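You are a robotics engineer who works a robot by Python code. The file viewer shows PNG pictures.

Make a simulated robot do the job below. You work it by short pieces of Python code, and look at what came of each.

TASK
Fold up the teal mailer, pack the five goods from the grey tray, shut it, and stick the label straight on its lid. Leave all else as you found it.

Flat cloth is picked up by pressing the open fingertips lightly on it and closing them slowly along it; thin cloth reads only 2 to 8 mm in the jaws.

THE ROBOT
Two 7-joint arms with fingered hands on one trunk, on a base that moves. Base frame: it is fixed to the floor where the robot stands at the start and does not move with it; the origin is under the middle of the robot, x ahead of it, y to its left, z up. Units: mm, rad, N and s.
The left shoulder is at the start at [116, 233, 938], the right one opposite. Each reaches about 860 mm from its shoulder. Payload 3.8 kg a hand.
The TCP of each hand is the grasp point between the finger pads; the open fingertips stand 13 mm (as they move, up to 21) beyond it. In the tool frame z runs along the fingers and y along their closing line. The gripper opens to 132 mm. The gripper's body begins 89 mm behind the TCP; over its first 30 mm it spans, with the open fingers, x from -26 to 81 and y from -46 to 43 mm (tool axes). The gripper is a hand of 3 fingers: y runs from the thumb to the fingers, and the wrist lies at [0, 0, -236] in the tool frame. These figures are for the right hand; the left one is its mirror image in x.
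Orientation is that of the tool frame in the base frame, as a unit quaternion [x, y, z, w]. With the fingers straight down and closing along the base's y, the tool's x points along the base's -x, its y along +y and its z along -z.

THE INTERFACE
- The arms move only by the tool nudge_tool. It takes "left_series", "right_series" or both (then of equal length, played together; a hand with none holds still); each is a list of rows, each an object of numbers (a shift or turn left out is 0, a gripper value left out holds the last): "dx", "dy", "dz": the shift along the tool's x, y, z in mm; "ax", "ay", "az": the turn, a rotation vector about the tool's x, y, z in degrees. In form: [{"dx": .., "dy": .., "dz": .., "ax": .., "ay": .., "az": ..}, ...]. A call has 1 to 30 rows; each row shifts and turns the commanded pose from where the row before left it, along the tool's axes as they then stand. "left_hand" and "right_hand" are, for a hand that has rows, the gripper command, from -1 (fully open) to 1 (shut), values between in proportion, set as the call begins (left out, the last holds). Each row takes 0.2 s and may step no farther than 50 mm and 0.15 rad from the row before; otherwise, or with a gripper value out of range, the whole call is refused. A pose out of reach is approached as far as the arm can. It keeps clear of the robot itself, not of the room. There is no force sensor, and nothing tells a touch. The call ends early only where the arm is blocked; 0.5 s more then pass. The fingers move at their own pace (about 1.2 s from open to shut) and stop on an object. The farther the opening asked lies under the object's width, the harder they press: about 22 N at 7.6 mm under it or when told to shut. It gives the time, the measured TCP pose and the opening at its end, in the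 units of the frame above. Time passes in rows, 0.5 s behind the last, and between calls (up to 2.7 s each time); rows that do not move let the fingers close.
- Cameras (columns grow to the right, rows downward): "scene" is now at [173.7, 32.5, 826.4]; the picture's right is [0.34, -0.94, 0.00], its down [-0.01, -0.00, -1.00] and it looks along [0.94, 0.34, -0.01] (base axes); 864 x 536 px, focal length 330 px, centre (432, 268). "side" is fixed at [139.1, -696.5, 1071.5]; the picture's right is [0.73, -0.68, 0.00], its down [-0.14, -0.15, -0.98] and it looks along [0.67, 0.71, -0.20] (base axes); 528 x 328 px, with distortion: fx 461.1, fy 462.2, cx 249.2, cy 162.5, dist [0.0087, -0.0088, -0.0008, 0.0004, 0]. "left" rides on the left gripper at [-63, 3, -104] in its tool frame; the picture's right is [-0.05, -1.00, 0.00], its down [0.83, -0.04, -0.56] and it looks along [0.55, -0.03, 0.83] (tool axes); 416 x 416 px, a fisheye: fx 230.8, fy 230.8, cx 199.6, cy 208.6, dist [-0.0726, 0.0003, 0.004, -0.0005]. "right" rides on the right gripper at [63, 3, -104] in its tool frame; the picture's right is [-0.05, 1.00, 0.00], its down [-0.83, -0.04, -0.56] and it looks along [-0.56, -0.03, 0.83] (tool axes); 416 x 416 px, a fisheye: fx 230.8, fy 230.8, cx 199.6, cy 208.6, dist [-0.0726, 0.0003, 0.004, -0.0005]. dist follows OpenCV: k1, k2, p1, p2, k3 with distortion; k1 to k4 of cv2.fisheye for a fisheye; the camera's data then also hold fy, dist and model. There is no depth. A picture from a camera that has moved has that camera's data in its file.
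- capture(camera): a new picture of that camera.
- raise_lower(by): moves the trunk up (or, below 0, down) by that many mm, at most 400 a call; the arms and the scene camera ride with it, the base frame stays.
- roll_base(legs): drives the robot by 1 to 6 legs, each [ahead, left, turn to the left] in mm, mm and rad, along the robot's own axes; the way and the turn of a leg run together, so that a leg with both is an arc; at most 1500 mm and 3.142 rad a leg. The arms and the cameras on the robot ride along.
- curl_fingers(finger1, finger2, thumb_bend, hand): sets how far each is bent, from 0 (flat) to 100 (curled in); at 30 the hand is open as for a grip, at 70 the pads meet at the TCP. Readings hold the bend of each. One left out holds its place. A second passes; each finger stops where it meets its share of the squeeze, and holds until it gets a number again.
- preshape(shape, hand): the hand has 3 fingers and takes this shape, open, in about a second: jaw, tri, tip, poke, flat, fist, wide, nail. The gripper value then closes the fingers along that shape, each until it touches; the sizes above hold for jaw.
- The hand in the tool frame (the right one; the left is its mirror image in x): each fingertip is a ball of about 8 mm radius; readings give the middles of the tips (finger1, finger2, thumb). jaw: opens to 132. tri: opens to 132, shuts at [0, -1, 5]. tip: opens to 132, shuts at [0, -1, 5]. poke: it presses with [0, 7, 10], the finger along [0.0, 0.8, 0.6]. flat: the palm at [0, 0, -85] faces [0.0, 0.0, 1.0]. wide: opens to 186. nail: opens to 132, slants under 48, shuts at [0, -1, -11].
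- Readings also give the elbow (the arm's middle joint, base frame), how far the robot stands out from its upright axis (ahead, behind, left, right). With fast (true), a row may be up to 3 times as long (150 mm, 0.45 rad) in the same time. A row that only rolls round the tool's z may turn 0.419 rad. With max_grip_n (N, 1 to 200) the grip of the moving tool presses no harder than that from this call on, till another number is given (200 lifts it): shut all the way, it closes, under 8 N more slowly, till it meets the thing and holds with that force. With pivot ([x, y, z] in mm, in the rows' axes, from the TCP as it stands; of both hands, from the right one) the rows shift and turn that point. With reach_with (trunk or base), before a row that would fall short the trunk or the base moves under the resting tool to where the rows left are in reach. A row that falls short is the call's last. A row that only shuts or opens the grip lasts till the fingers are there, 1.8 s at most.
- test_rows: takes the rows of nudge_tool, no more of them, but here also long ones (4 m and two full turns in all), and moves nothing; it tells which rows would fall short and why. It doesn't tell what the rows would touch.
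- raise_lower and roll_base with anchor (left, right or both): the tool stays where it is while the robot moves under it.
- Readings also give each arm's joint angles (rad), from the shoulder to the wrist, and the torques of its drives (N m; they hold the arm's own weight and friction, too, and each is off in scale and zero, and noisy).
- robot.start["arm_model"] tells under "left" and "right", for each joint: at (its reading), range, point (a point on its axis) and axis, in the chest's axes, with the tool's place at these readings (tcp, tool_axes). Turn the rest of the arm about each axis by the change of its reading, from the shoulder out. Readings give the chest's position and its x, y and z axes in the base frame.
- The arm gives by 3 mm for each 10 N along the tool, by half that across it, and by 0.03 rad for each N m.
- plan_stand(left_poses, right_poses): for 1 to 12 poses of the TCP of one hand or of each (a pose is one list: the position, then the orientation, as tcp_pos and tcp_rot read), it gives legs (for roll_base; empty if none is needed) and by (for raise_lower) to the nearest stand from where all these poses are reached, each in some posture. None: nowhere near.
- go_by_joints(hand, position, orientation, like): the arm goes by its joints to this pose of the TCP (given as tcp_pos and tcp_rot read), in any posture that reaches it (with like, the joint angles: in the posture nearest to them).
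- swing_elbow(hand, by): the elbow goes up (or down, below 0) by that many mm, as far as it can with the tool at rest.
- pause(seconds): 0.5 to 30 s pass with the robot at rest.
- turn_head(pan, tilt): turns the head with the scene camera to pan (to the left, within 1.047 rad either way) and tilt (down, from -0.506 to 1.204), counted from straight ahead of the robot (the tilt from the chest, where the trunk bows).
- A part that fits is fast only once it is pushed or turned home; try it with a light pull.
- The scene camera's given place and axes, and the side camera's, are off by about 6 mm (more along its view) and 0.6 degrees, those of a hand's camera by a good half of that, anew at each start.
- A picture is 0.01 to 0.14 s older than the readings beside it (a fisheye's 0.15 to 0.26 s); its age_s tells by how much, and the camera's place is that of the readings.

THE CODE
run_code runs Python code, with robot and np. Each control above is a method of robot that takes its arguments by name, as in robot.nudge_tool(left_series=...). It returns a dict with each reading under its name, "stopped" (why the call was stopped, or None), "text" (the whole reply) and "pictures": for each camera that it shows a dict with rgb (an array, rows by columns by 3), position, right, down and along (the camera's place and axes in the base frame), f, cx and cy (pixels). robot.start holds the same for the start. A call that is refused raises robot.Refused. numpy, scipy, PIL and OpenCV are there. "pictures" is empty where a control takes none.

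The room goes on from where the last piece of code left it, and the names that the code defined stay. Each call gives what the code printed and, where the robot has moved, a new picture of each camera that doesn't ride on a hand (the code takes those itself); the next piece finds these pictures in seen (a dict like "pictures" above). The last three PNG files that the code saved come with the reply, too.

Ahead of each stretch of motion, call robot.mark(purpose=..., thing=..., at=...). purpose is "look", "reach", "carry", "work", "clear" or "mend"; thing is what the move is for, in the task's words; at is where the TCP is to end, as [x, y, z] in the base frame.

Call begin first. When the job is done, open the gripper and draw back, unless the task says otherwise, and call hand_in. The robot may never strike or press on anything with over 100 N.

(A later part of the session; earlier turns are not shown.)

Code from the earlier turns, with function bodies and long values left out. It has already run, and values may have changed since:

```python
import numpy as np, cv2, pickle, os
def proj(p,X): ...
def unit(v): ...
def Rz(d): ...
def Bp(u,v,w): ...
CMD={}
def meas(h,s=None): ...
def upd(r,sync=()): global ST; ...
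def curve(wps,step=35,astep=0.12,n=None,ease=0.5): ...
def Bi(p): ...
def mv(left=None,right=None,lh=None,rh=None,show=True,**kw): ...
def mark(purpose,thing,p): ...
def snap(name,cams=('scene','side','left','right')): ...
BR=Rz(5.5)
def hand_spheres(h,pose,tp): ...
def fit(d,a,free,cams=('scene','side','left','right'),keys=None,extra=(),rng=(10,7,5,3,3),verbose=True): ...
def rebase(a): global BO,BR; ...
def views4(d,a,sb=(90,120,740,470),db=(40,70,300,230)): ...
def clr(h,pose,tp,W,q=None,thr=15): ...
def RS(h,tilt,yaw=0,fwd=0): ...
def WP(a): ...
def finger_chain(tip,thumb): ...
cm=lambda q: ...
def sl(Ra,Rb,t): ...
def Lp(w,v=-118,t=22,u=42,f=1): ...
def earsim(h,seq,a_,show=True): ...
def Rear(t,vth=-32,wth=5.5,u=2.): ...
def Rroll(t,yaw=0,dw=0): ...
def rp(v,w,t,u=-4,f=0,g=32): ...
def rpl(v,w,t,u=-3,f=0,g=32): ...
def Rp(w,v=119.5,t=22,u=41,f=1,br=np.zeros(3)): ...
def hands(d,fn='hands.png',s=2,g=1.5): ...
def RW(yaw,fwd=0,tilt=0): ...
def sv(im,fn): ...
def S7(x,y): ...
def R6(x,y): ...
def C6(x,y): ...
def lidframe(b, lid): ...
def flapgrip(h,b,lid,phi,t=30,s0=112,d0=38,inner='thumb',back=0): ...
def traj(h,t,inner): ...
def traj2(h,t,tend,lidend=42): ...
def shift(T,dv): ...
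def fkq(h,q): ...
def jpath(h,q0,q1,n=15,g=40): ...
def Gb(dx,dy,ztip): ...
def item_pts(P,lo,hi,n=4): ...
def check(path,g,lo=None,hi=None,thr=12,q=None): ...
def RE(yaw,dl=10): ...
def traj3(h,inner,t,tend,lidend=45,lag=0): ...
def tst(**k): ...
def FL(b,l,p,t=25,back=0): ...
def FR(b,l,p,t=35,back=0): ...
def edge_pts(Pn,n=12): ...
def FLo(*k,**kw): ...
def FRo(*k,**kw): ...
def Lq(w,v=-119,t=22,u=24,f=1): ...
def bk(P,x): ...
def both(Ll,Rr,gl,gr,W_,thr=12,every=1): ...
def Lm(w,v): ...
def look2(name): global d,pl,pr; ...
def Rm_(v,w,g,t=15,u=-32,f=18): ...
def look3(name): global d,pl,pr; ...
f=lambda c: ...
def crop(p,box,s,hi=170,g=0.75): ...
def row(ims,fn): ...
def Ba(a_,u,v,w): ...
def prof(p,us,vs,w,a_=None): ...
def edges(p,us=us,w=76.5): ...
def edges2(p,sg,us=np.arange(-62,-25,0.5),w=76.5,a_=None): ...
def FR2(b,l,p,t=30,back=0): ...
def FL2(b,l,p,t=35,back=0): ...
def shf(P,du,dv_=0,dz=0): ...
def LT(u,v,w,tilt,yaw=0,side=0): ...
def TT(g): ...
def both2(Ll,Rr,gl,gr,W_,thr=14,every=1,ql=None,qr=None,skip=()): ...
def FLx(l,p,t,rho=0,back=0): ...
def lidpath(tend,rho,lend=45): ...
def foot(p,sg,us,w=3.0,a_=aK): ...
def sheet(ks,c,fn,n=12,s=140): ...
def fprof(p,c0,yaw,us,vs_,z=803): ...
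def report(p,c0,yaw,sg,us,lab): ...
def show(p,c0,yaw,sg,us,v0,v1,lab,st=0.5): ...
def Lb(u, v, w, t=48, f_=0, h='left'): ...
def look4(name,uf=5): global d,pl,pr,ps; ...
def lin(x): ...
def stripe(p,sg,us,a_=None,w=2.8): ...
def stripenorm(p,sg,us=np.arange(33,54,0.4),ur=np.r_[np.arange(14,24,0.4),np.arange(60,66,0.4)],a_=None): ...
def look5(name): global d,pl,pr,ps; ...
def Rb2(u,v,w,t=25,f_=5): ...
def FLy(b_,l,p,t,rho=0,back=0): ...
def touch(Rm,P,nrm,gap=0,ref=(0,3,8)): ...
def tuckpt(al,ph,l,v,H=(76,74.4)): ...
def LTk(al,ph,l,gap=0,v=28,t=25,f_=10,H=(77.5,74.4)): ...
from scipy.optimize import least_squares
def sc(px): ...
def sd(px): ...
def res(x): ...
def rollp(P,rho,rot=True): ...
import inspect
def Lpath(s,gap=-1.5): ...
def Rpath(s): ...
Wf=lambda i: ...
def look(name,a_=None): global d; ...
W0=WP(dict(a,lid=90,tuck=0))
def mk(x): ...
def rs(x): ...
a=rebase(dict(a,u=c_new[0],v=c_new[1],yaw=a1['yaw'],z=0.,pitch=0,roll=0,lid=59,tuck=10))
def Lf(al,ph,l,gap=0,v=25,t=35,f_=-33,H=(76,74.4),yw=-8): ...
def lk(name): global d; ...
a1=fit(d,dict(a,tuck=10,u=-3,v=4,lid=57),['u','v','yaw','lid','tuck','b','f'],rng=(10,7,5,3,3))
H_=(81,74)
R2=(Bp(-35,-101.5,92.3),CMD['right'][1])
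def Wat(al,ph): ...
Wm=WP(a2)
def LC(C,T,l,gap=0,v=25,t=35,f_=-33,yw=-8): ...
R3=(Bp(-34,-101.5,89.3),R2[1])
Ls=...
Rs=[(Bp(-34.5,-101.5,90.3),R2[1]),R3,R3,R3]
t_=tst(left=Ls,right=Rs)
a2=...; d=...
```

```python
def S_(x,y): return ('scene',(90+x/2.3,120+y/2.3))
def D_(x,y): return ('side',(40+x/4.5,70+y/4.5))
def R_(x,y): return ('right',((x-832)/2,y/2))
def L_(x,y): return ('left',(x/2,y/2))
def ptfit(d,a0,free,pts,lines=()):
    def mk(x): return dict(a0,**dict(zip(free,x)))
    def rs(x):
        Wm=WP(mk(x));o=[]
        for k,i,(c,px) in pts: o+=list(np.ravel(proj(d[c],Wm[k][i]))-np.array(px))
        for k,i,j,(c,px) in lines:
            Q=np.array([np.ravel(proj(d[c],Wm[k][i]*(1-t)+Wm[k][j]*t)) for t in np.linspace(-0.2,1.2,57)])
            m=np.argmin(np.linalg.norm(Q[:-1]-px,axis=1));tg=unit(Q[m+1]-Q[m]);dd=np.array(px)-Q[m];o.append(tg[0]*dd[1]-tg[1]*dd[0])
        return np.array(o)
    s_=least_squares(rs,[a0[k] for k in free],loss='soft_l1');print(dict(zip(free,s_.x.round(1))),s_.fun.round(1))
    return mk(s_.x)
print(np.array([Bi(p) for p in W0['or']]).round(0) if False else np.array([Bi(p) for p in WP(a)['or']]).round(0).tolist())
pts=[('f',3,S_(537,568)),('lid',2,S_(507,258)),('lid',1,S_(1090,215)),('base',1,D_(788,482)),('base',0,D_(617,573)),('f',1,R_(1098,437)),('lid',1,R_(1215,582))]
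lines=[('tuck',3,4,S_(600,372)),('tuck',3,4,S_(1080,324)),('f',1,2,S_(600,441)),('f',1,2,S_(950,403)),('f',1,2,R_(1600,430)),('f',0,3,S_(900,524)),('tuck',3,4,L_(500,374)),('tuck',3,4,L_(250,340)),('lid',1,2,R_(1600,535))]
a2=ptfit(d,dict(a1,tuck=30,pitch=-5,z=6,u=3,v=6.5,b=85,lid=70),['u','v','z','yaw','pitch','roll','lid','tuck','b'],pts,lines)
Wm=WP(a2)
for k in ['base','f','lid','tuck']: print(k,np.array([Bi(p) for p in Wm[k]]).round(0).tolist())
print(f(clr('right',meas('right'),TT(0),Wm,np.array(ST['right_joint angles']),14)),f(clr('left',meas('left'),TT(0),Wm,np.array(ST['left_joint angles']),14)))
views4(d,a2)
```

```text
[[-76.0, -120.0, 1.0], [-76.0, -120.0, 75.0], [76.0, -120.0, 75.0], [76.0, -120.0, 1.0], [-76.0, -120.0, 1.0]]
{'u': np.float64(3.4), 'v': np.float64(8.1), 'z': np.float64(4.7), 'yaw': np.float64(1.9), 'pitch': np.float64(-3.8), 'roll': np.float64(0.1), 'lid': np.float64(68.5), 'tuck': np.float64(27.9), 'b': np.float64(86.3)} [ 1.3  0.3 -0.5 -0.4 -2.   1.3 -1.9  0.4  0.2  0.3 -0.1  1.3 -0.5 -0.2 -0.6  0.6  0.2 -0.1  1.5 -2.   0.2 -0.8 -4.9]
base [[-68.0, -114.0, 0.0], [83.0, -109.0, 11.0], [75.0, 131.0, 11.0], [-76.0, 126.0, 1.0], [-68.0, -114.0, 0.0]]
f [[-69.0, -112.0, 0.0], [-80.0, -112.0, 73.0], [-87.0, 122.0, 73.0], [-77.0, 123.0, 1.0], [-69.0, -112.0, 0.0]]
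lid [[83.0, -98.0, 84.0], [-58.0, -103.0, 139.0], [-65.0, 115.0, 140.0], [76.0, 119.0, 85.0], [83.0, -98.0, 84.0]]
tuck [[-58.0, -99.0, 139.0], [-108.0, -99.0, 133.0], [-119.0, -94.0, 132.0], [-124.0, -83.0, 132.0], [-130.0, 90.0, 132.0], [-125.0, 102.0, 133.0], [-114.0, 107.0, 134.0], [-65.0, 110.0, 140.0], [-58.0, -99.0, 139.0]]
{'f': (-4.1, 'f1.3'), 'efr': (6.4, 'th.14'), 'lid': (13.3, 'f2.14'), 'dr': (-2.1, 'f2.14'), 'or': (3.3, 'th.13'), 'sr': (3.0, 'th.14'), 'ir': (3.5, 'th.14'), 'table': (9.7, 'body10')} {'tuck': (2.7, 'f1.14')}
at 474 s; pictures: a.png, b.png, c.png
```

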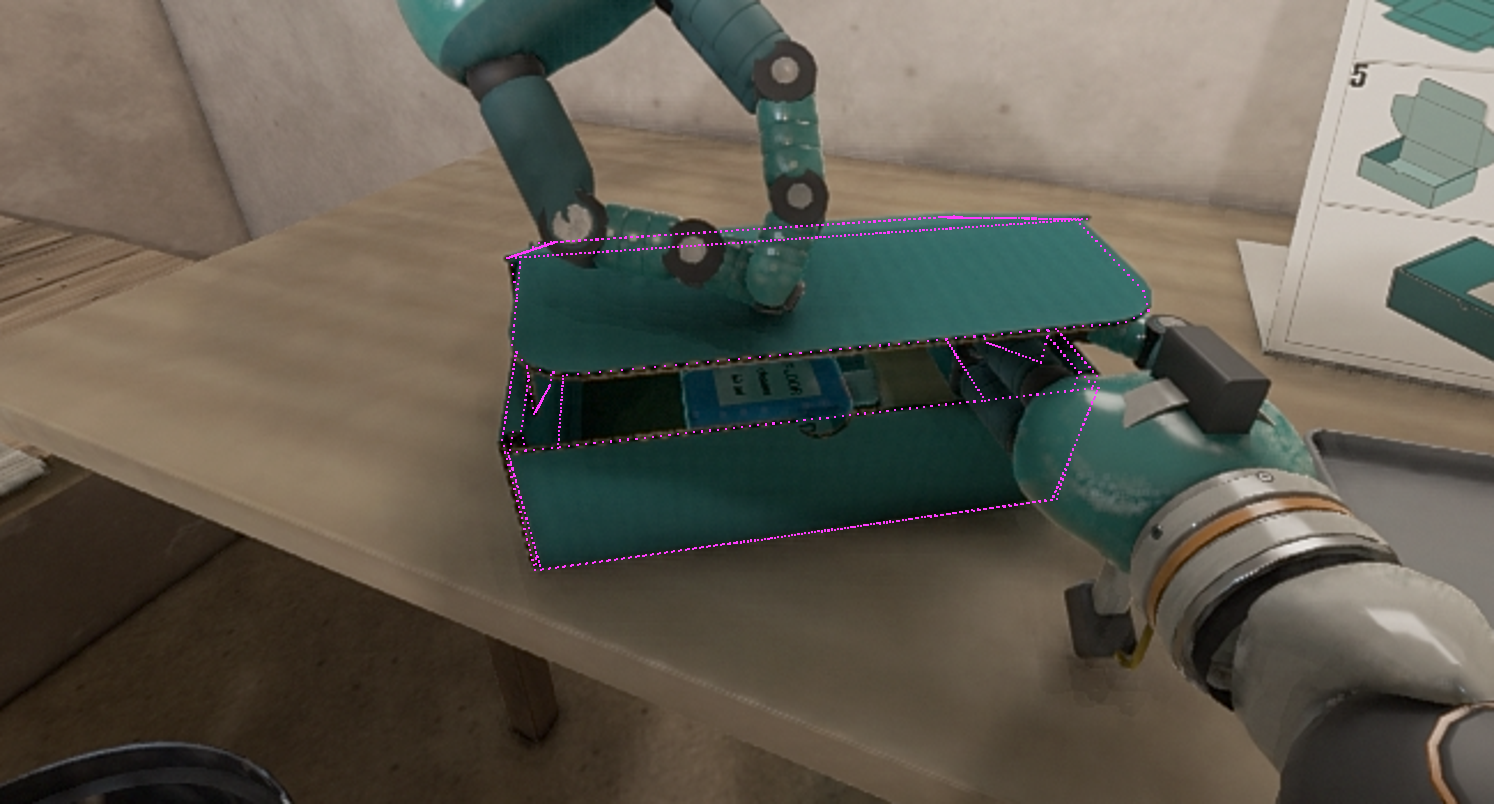

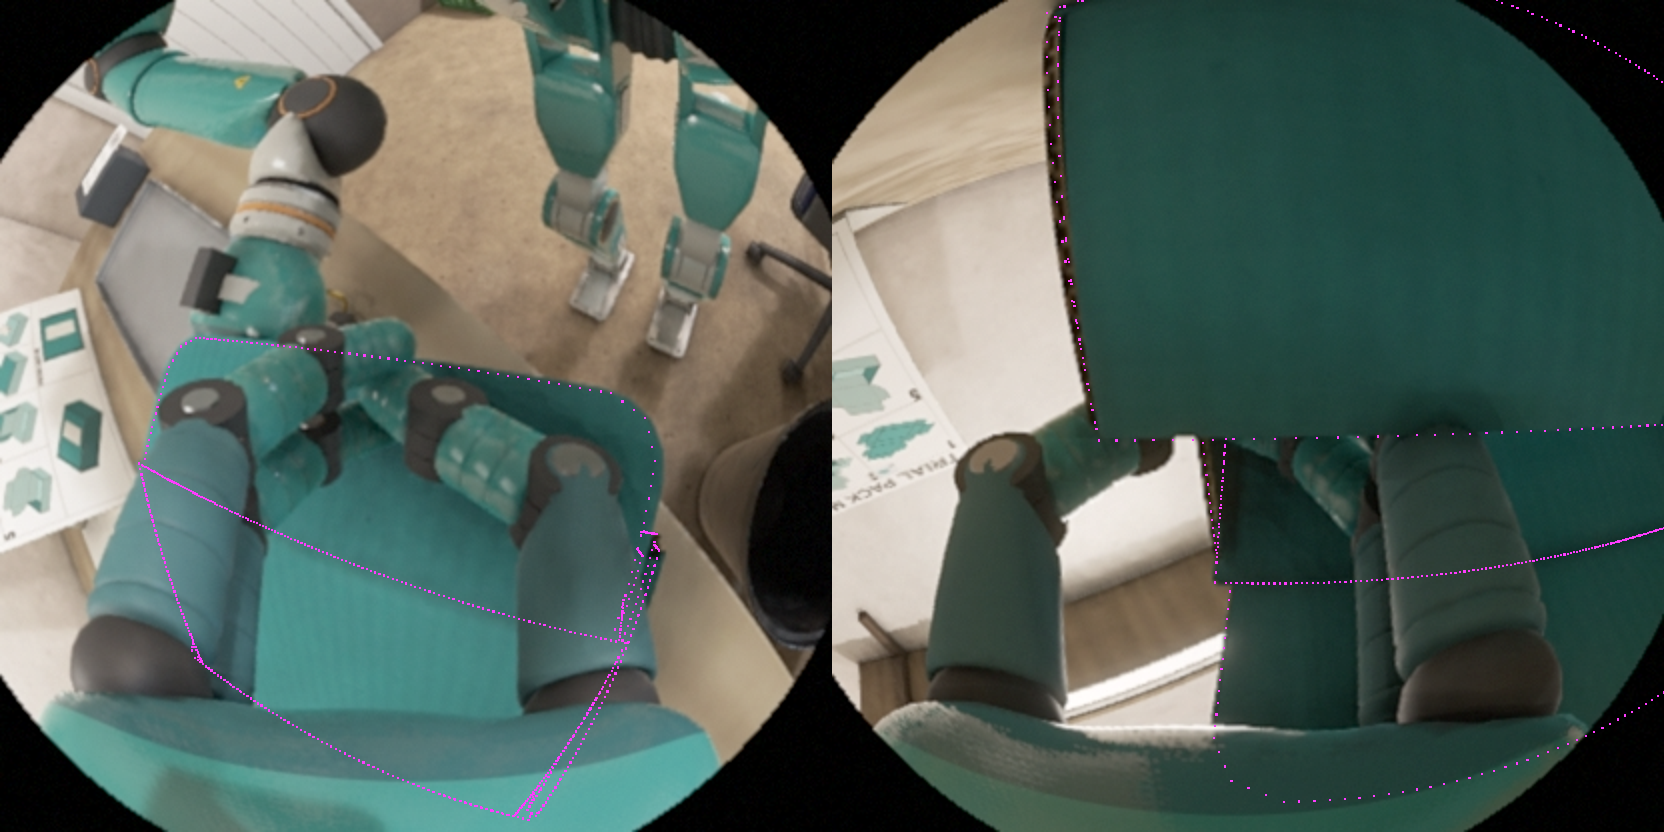

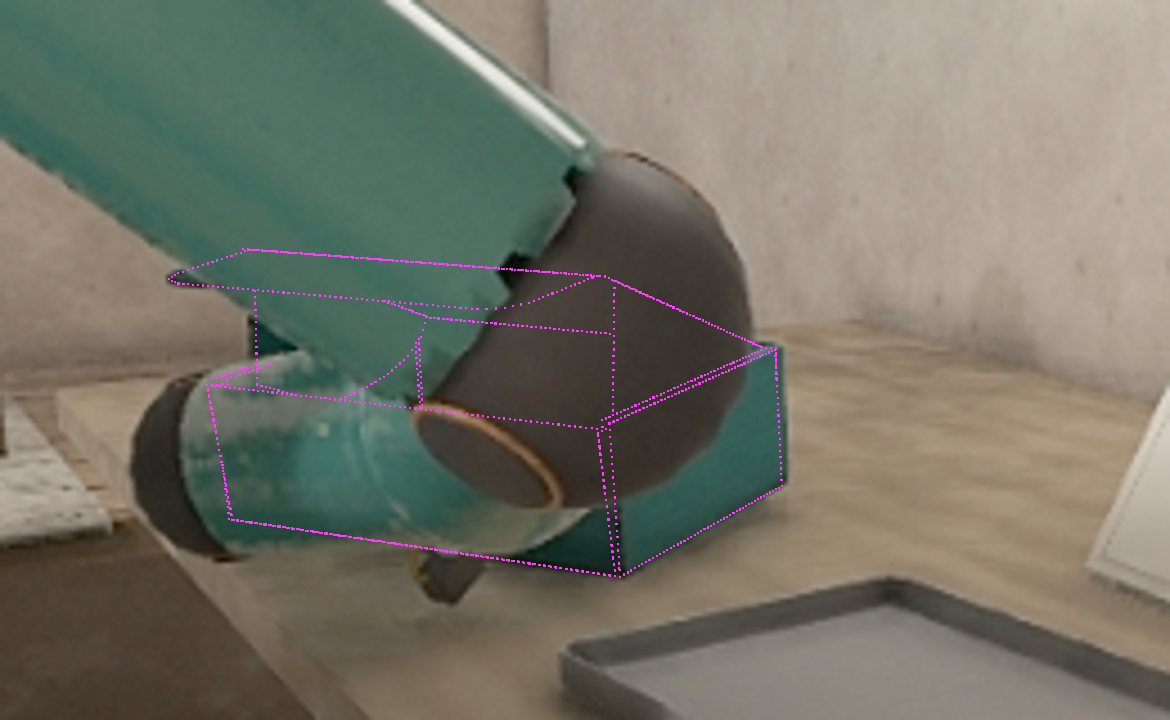

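```python
print(Bi(CMD['left'][0]),Bi(LC((-62,140),-6.5,46,-1,25,34)[0]))
Ls=[LC((-61.5,140),-11,47,-1,25,35),LC((-60.5,140.5),-16,48,-1,25,35),LC((-59.5,141),-21,48.5,-1,25,35),LC((-58,142),-26,49,-1,25,35)]
print([Bi(p[0]).round(0) for p in Ls])
t_=tst(left=Ls);print(t_)
def autofit(d,a0,free=('u','v','yaw','lid','tuck'),starts=({},),cams=('scene','side','left','right')):
    out=[]
    for s_ in starts:
        out.append(fit(d,dict(a0,**s_),list(free),cams=cams,rng=(7,5,3,3)))
    return out
if 'every row' in t_:
    r=mv(left=Ls)
    d=snap('m5')
    views4(d,dict(a2,tuck=48))
```

```text
[-116.62   32.31  150.78] [-116.68   32.31  150.78]
[array([-117.,   32.,  147.]), array([-117.,   32.,  143.]), array([-116.,   32.,  139.]), array([-114.,   32.,  136.])]
every row is in reach
t 477.0 stopped: None chest [168.7, 142.3, 1177.9]
left box [-114.2   33.6  139.1] err [-0.6  1.3  3.4] fkerr [0.2 0.7 3.7] rot [-0.6 -0.2 -0.5] F [-1.9 -1.7  8.9] gap 0.0 wide [73.0, 72.0, 71.0]
   tips [[-125.5, 31.2, 143.1], [-105.2, 27.0, 131.5], [-115.1, 34.1, 137.7]] tool [[-11.2, 1.9, 4.4], [12.5, 3.6, 3.8], [0.0, -1.2, 1.2]] q [1.033, 0.686, -0.693, 1.595, -1.293, 1.527, 2.805]
right box [ -33.1 -101.5   90.4] err [ 0.9 -0.   1.1] fkerr [1.1 0.6 1.6] rot [0.3 0.3 0.1] F [ 0.9  2.6 -7.3] gap 0.6 wide [71.0, 71.0, 69.0]
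   tips [[-28.9, -96.6, 78.0], [-28.0, -96.9, 102.8], [-31.6, -111.8, 90.6]] tool [[12.6, 4.7, 4.0], [-12.2, 5.4, 4.7], [-0.6, -10.1, 2.1]] q [0.817, 0.73, -1.384, 1.936, -0.867, -1.264, 0.279]
at 478 s; pictures: scene, side, a.png, b.png, c.png
```

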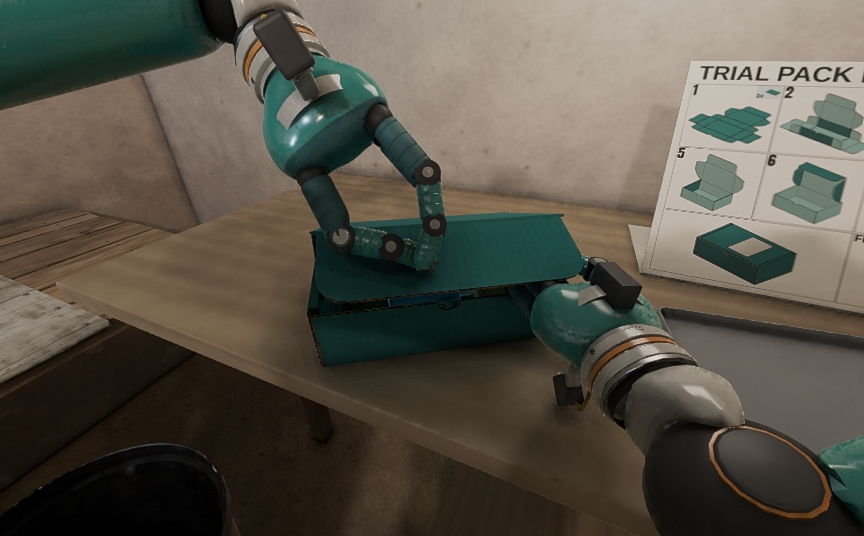

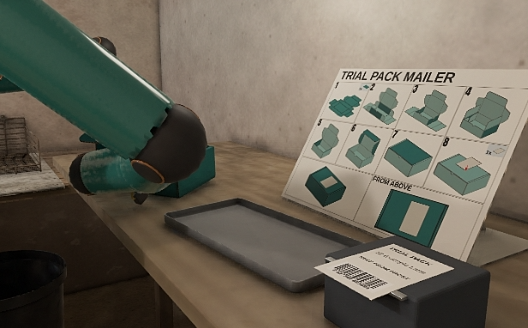

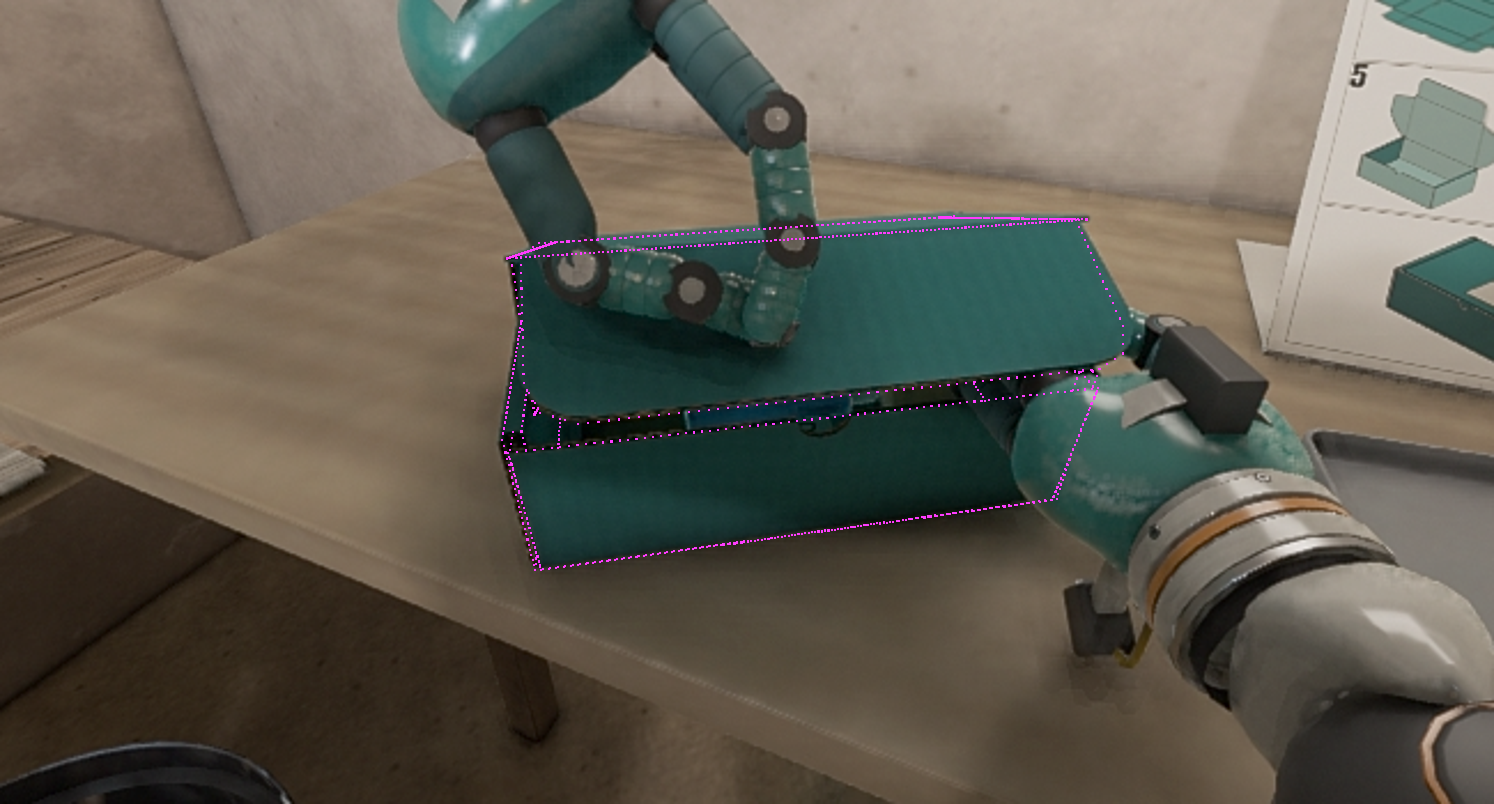

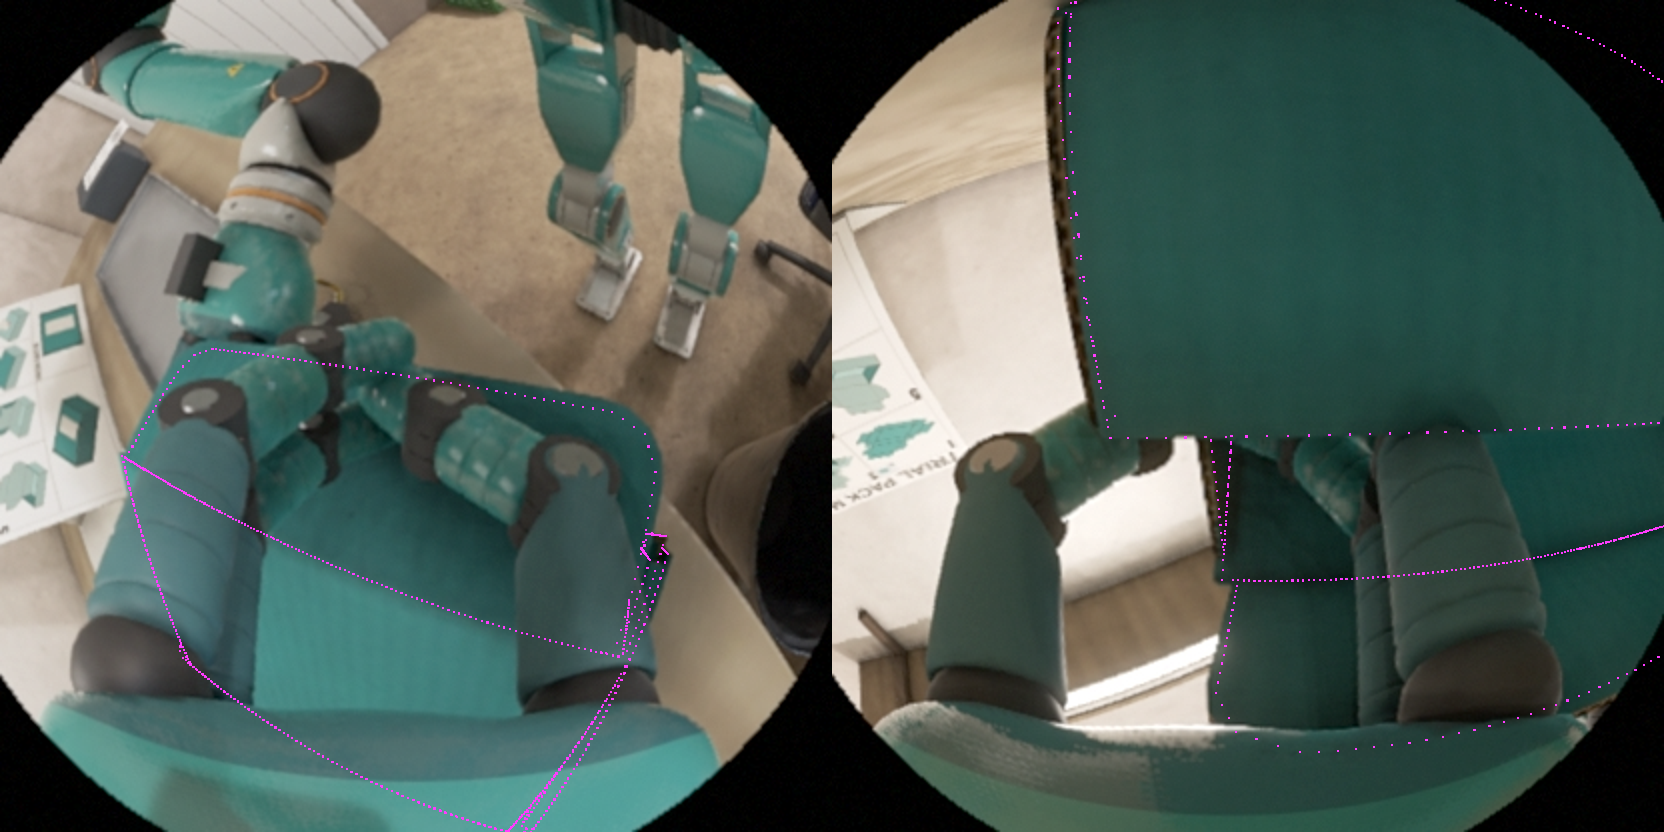

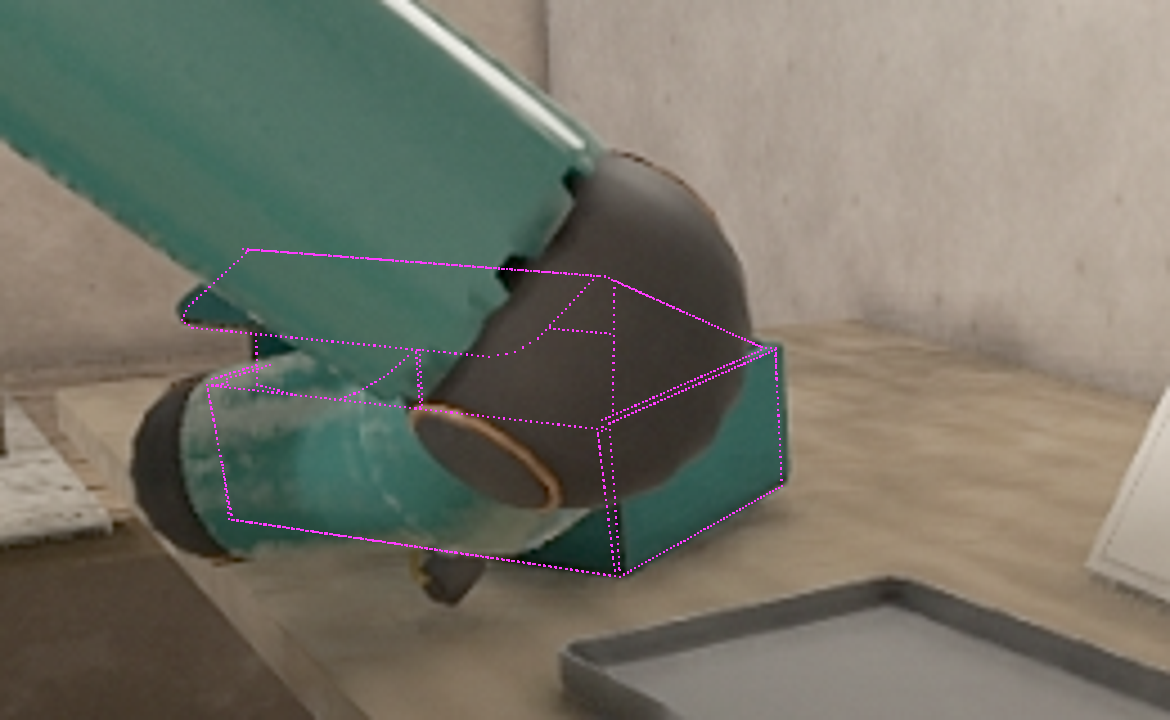

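```python
a2=fit(d,dict(a2,tuck=46),['u','v','yaw','lid','tuck'],rng=(4,3,3))
Wm=WP(a2);E0=(Wm['base'][0]+Wm['base'][3])/2
yw=np.radians(a2['yaw']);ex=BR@np.array([np.cos(yw),np.sin(yw),0]);c_new=Bi(E0+76*ex)
Hh=Wm['lid'][0];sdir=unit(Wm['lid'][1]-Wm['lid'][0]);vdir=unit(Wm['lid'][3]-Wm['lid'][0]);nd=np.cross(sdir,vdir)
Pm=meas('right')[0]+meas('right')[1]@np.array([0,-2,4.5]);s_p,d_p=(Pm-Hh)@sdir,abs((Pm-Hh)@nd);print('pinch',s_p,d_p)
a=rebase(dict(a2,u=c_new[0],v=c_new[1],z=0.,pitch=0,roll=0,b=85.5,lid=60.5,tuck=30))
H_=(81.7,74.2)
print(Bi(Pm),Bi(CMD['right'][0]),Bi(CMD['left'][0]),np.array([Bi(p) for p in Wm['tuck']]).round(0)[[0,3]])
for al in (25,31,34):
    A_=np.radians(al);print(al,H_[0]-s_p*np.cos(A_)-d_p*np.sin(A_),H_[1]+s_p*np.sin(A_)-d_p*np.cos(A_))
print(np.array([Bi(p) for p in WP(a)['dr']]).round(0).tolist())
print(np.array([Bi(p) for p in WP(dict(a,lid=49.5))['dr']]).round(0).tolist())
print((BR.T@CMD['left'][1]).round(2))
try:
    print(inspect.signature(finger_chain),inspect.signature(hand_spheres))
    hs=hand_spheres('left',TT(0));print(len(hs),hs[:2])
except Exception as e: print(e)
```

```text
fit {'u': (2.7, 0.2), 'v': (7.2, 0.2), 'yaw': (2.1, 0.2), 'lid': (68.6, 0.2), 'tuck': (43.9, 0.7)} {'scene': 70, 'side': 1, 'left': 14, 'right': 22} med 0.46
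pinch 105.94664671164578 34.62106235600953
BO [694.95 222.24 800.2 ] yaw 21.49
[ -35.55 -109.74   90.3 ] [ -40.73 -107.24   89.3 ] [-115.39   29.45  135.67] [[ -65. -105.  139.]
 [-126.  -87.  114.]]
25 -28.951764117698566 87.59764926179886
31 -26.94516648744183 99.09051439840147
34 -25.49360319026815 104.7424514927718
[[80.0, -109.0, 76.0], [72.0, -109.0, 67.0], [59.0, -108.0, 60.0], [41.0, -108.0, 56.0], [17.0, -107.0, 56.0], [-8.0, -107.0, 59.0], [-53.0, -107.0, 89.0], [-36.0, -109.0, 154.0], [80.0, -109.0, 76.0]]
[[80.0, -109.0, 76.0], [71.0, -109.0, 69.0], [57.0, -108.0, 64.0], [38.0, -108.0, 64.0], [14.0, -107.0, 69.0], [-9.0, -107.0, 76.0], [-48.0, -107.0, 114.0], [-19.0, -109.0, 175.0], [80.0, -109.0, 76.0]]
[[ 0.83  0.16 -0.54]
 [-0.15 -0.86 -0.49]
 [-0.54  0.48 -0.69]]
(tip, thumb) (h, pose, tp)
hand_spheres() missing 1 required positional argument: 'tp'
at 478 s; pictures: none, as the robot has not moved
```

```python
R4=(Bp(-30.5,-107.2,104.2),Rz(2)@CMD['right'][1])
L4=LC((-43.5,158.6),2,52,0,22,33,-33,-10)
n=6
Rs=curve([CMD['right'],(Bp(-34,-107.2,94),Rz(1)@CMD['right'][1]),R4],n=n)
Ls=curve([CMD['left'],(Bp(*((Bi(CMD['left'][0])+Bi(L4[0]))/2+np.array([-2,0,1]))),sl(CMD['left'][1],L4[1],.5)),L4],n=n)
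print([Bi(p[0]).round(0) for p in Ls],[Bi(p[0]).round(0) for p in Rs])
t_=tst(left=Ls,right=Rs);print(t_)
if 'every row' in t_:
    mark('work','teal mailer: seat the box and hold its lid',R4[0])
    r=mv(left=Ls,right=Rs)
    d=snap('m6')
    a1=fit(d,dict(a,tuck=32,lid=60.5),['u','v','yaw','lid','tuck','b'],rng=(10,7,5,3,3))
    views4(d,a1)
```

```text
[array([-115.,   29.,  141.]), array([-113.,   29.,  149.]), array([-111.,   29.,  157.]), array([-108.,   30.,  166.]), array([-105.,   30.,  173.]), array([-103.,   30.,  178.])] [array([ -38., -107.,   90.]), array([ -36., -107.,   92.]), array([ -33., -107.,   95.]), array([ -32., -107.,   98.]), array([ -31., -107.,  102.]), array([ -31., -107.,  104.])]
every row is in reach
t 481.3 stopped: None chest [168.5, 141.2, 1179.5]
left box [-101.8   30.4  179. ] err [1.1 0.8 1.5] fkerr [ 0.1 -0.3  3.4] rot [-0.1 -0.2  0.3] F [0.  0.1 1.1] gap 0.0 wide [73.0, 73.0, 71.0]
   tips [[-113.2, 28.3, 182.8], [-93.4, 25.6, 170.3], [-102.9, 30.6, 177.0]] tool [[-11.2, 1.9, 4.4], [12.4, 1.4, 3.8], [0.1, -1.3, 1.9]] q [1.131, 0.696, -0.682, 1.557, -1.244, 1.593, 2.855]
right box [ -28.7 -106.3  105.8] err [1.8 0.9 1.6] fkerr [1.  0.2 2.2] rot [0.1 0.2 0.1] F [ 0.2  1.2 -6.7] gap 0.7 wide [72.0, 71.0, 69.0]
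   tips [[-24.7, -101.5, 93.9], [-23.6, -101.6, 118.2], [-27.2, -116.5, 106.1]] tool [[12.0, 4.7, 3.7], [-12.2, 5.4, 4.7], [-0.6, -10.1, 2.1]] q [0.848, 0.757, -1.367, 1.951, -0.834, -1.211, 0.272]
fit {'u': (4.5, 0.5), 'v': (-0.9, 0.2), 'yaw': (1.0, 0.2), 'lid': (55.0, 0.8), 'tuck': (35.6, 1.0), 'b': (90.9, 0.6)} {'scene': 111, 'side': 7, 'left': 13, 'right': 13} med 0.68
at 482 s; pictures: scene, side, a.png, b.png, c.png
```

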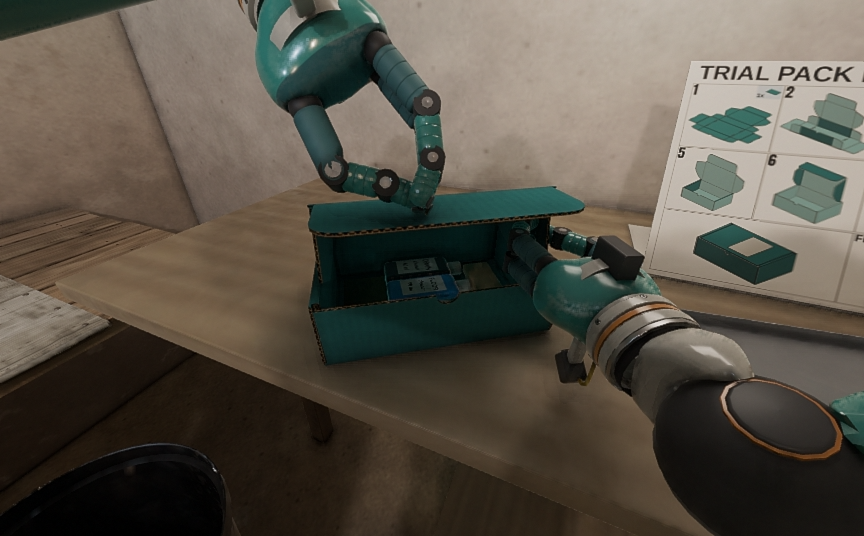

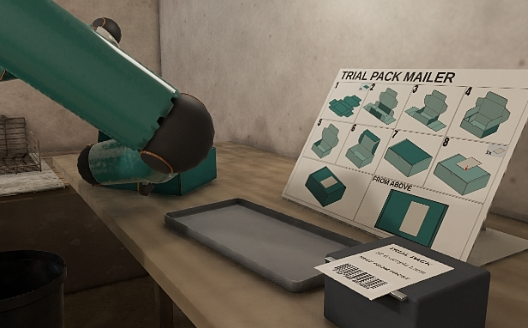

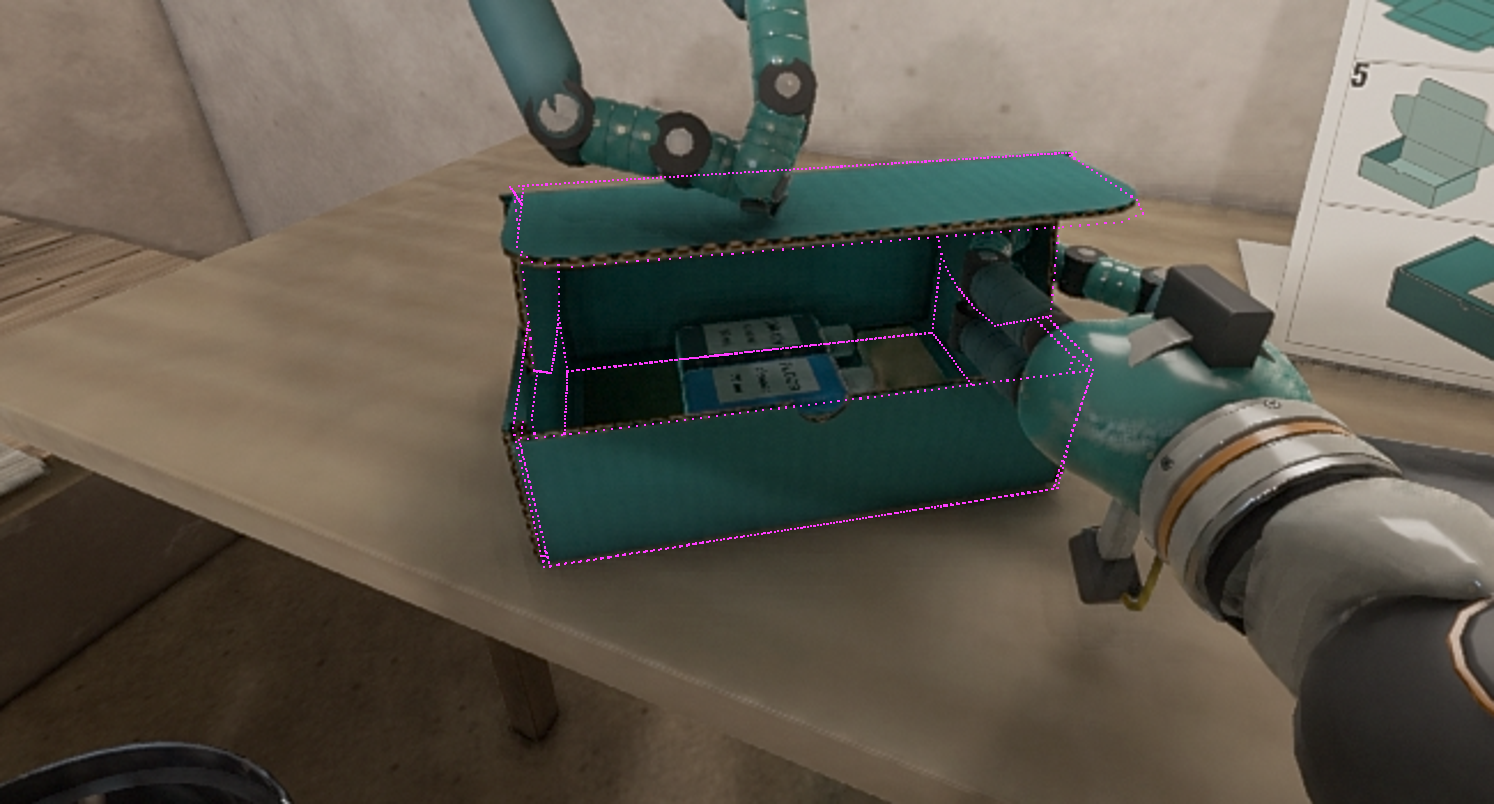

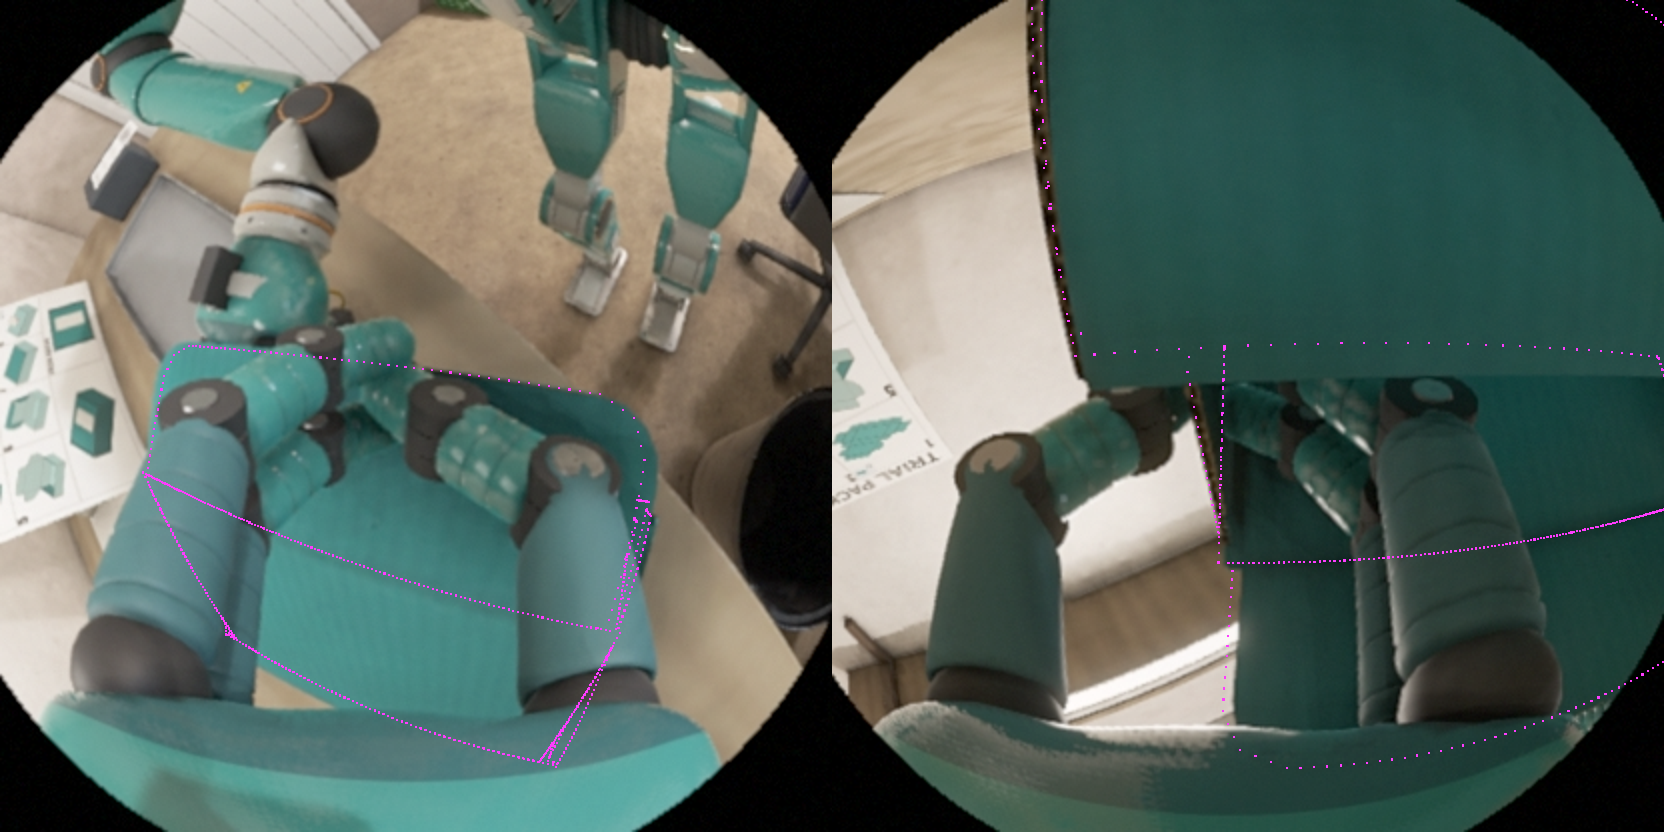

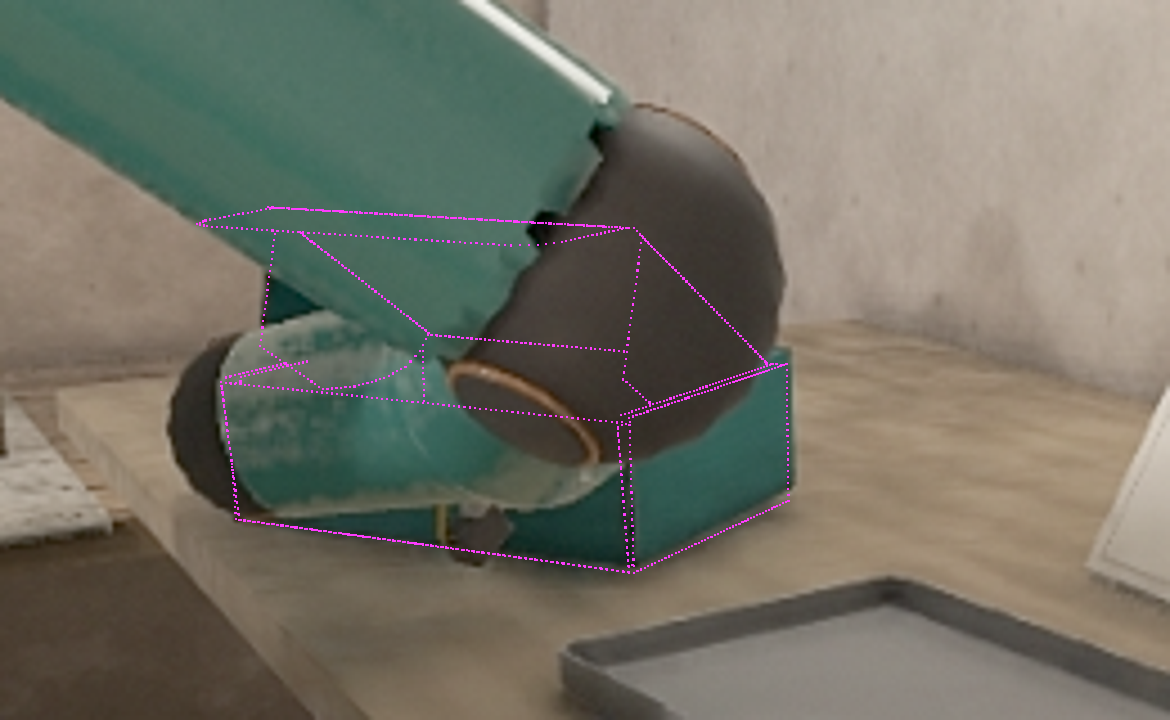

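```python
pts=[('f',3,S_(545,563)),('f',0,S_(1056,487)),('lid',2,S_(501,197)),('lid',1,S_(1072,153)),('base',1,D_(795,484)),('base',0,D_(632,570)),('f',1,R_(1087,385)),('lid',1,R_(1222,570))]
lines=[('tuck',3,4,S_(600,257)),('tuck',3,4,S_(1080,214)),('f',1,2,S_(600,428)),('f',1,2,S_(950,383)),('f',1,2,R_(1600,376)),('f',0,3,S_(900,510)),('tuck',3,4,L_(520,381)),('tuck',3,4,L_(250,345)),('lid',1,2,R_(1600,520)),('or',1,2,D_(782,348))]
a2=ptfit(d,dict(a1,tuck=30,pitch=-1,z=3,roll=1,b=87,lid=60),['u','v','z','yaw','pitch','roll','lid','tuck','b'],pts,lines)
Wm=WP(a2)
for k in ['base','f','lid','tuck']: print(k,np.array([Bi(p) for p in Wm[k]]).round(0).tolist())
print(f(clr('right',meas('right'),TT(0),Wm,np.array(ST['right_joint angles']),14)),f(clr('left',meas('left'),TT(0),Wm,np.array(ST['left_joint angles']),14)))
views4(d,a2)
```

```text
{'u': np.float64(4.2), 'v': np.float64(-1.1), 'z': np.float64(3.3), 'yaw': np.float64(0.2), 'pitch': np.float64(-0.9), 'roll': np.float64(-0.9), 'lid': np.float64(60.7), 'tuck': np.float64(28.3), 'b': np.float64(87.2)} [ 0.7 -0.2 -0.9 -0.8  0.5 -0.7 -0.1  0.5 -1.9  0.9 -1.  -1.4 -0.4  1.7  2.1 -1.3 -0.2  0.3 -0.   0.5  3.3 -0.6  0.2  0.1 -1.  -0.5]
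base [[-71.0, -121.0, 5.0], [81.0, -121.0, 7.0], [80.0, 119.0, 4.0], [-72.0, 119.0, 1.0], [-71.0, -121.0, 5.0]]
f [[-72.0, -119.0, 5.0], [-79.0, -118.0, 78.0], [-79.0, 117.0, 74.0], [-72.0, 116.0, 1.0], [-72.0, -119.0, 5.0]]
lid [[83.0, -109.0, 81.0], [-46.0, -108.0, 159.0], [-47.0, 110.0, 155.0], [83.0, 109.0, 77.0], [83.0, -109.0, 81.0]]
tuck [[-46.0, -103.0, 159.0], [-96.0, -102.0, 161.0], [-107.0, -97.0, 162.0], [-112.0, -86.0, 162.0], [-113.0, 88.0, 159.0], [-108.0, 99.0, 159.0], [-97.0, 104.0, 158.0], [-47.0, 106.0, 156.0], [-46.0, -103.0, 159.0]]
{'f': (6.3, 'f1.3'), 'lid': (13.2, 'f2.14'), 'dr': (-1.9, 'th.14'), 'sr': (11.6, 'f1.14'), 'ir': (11.6, 'f1.14')} {'tuck': (2.6, 'th.14')}
at 482 s; pictures: a.png, b.png, c.png
```

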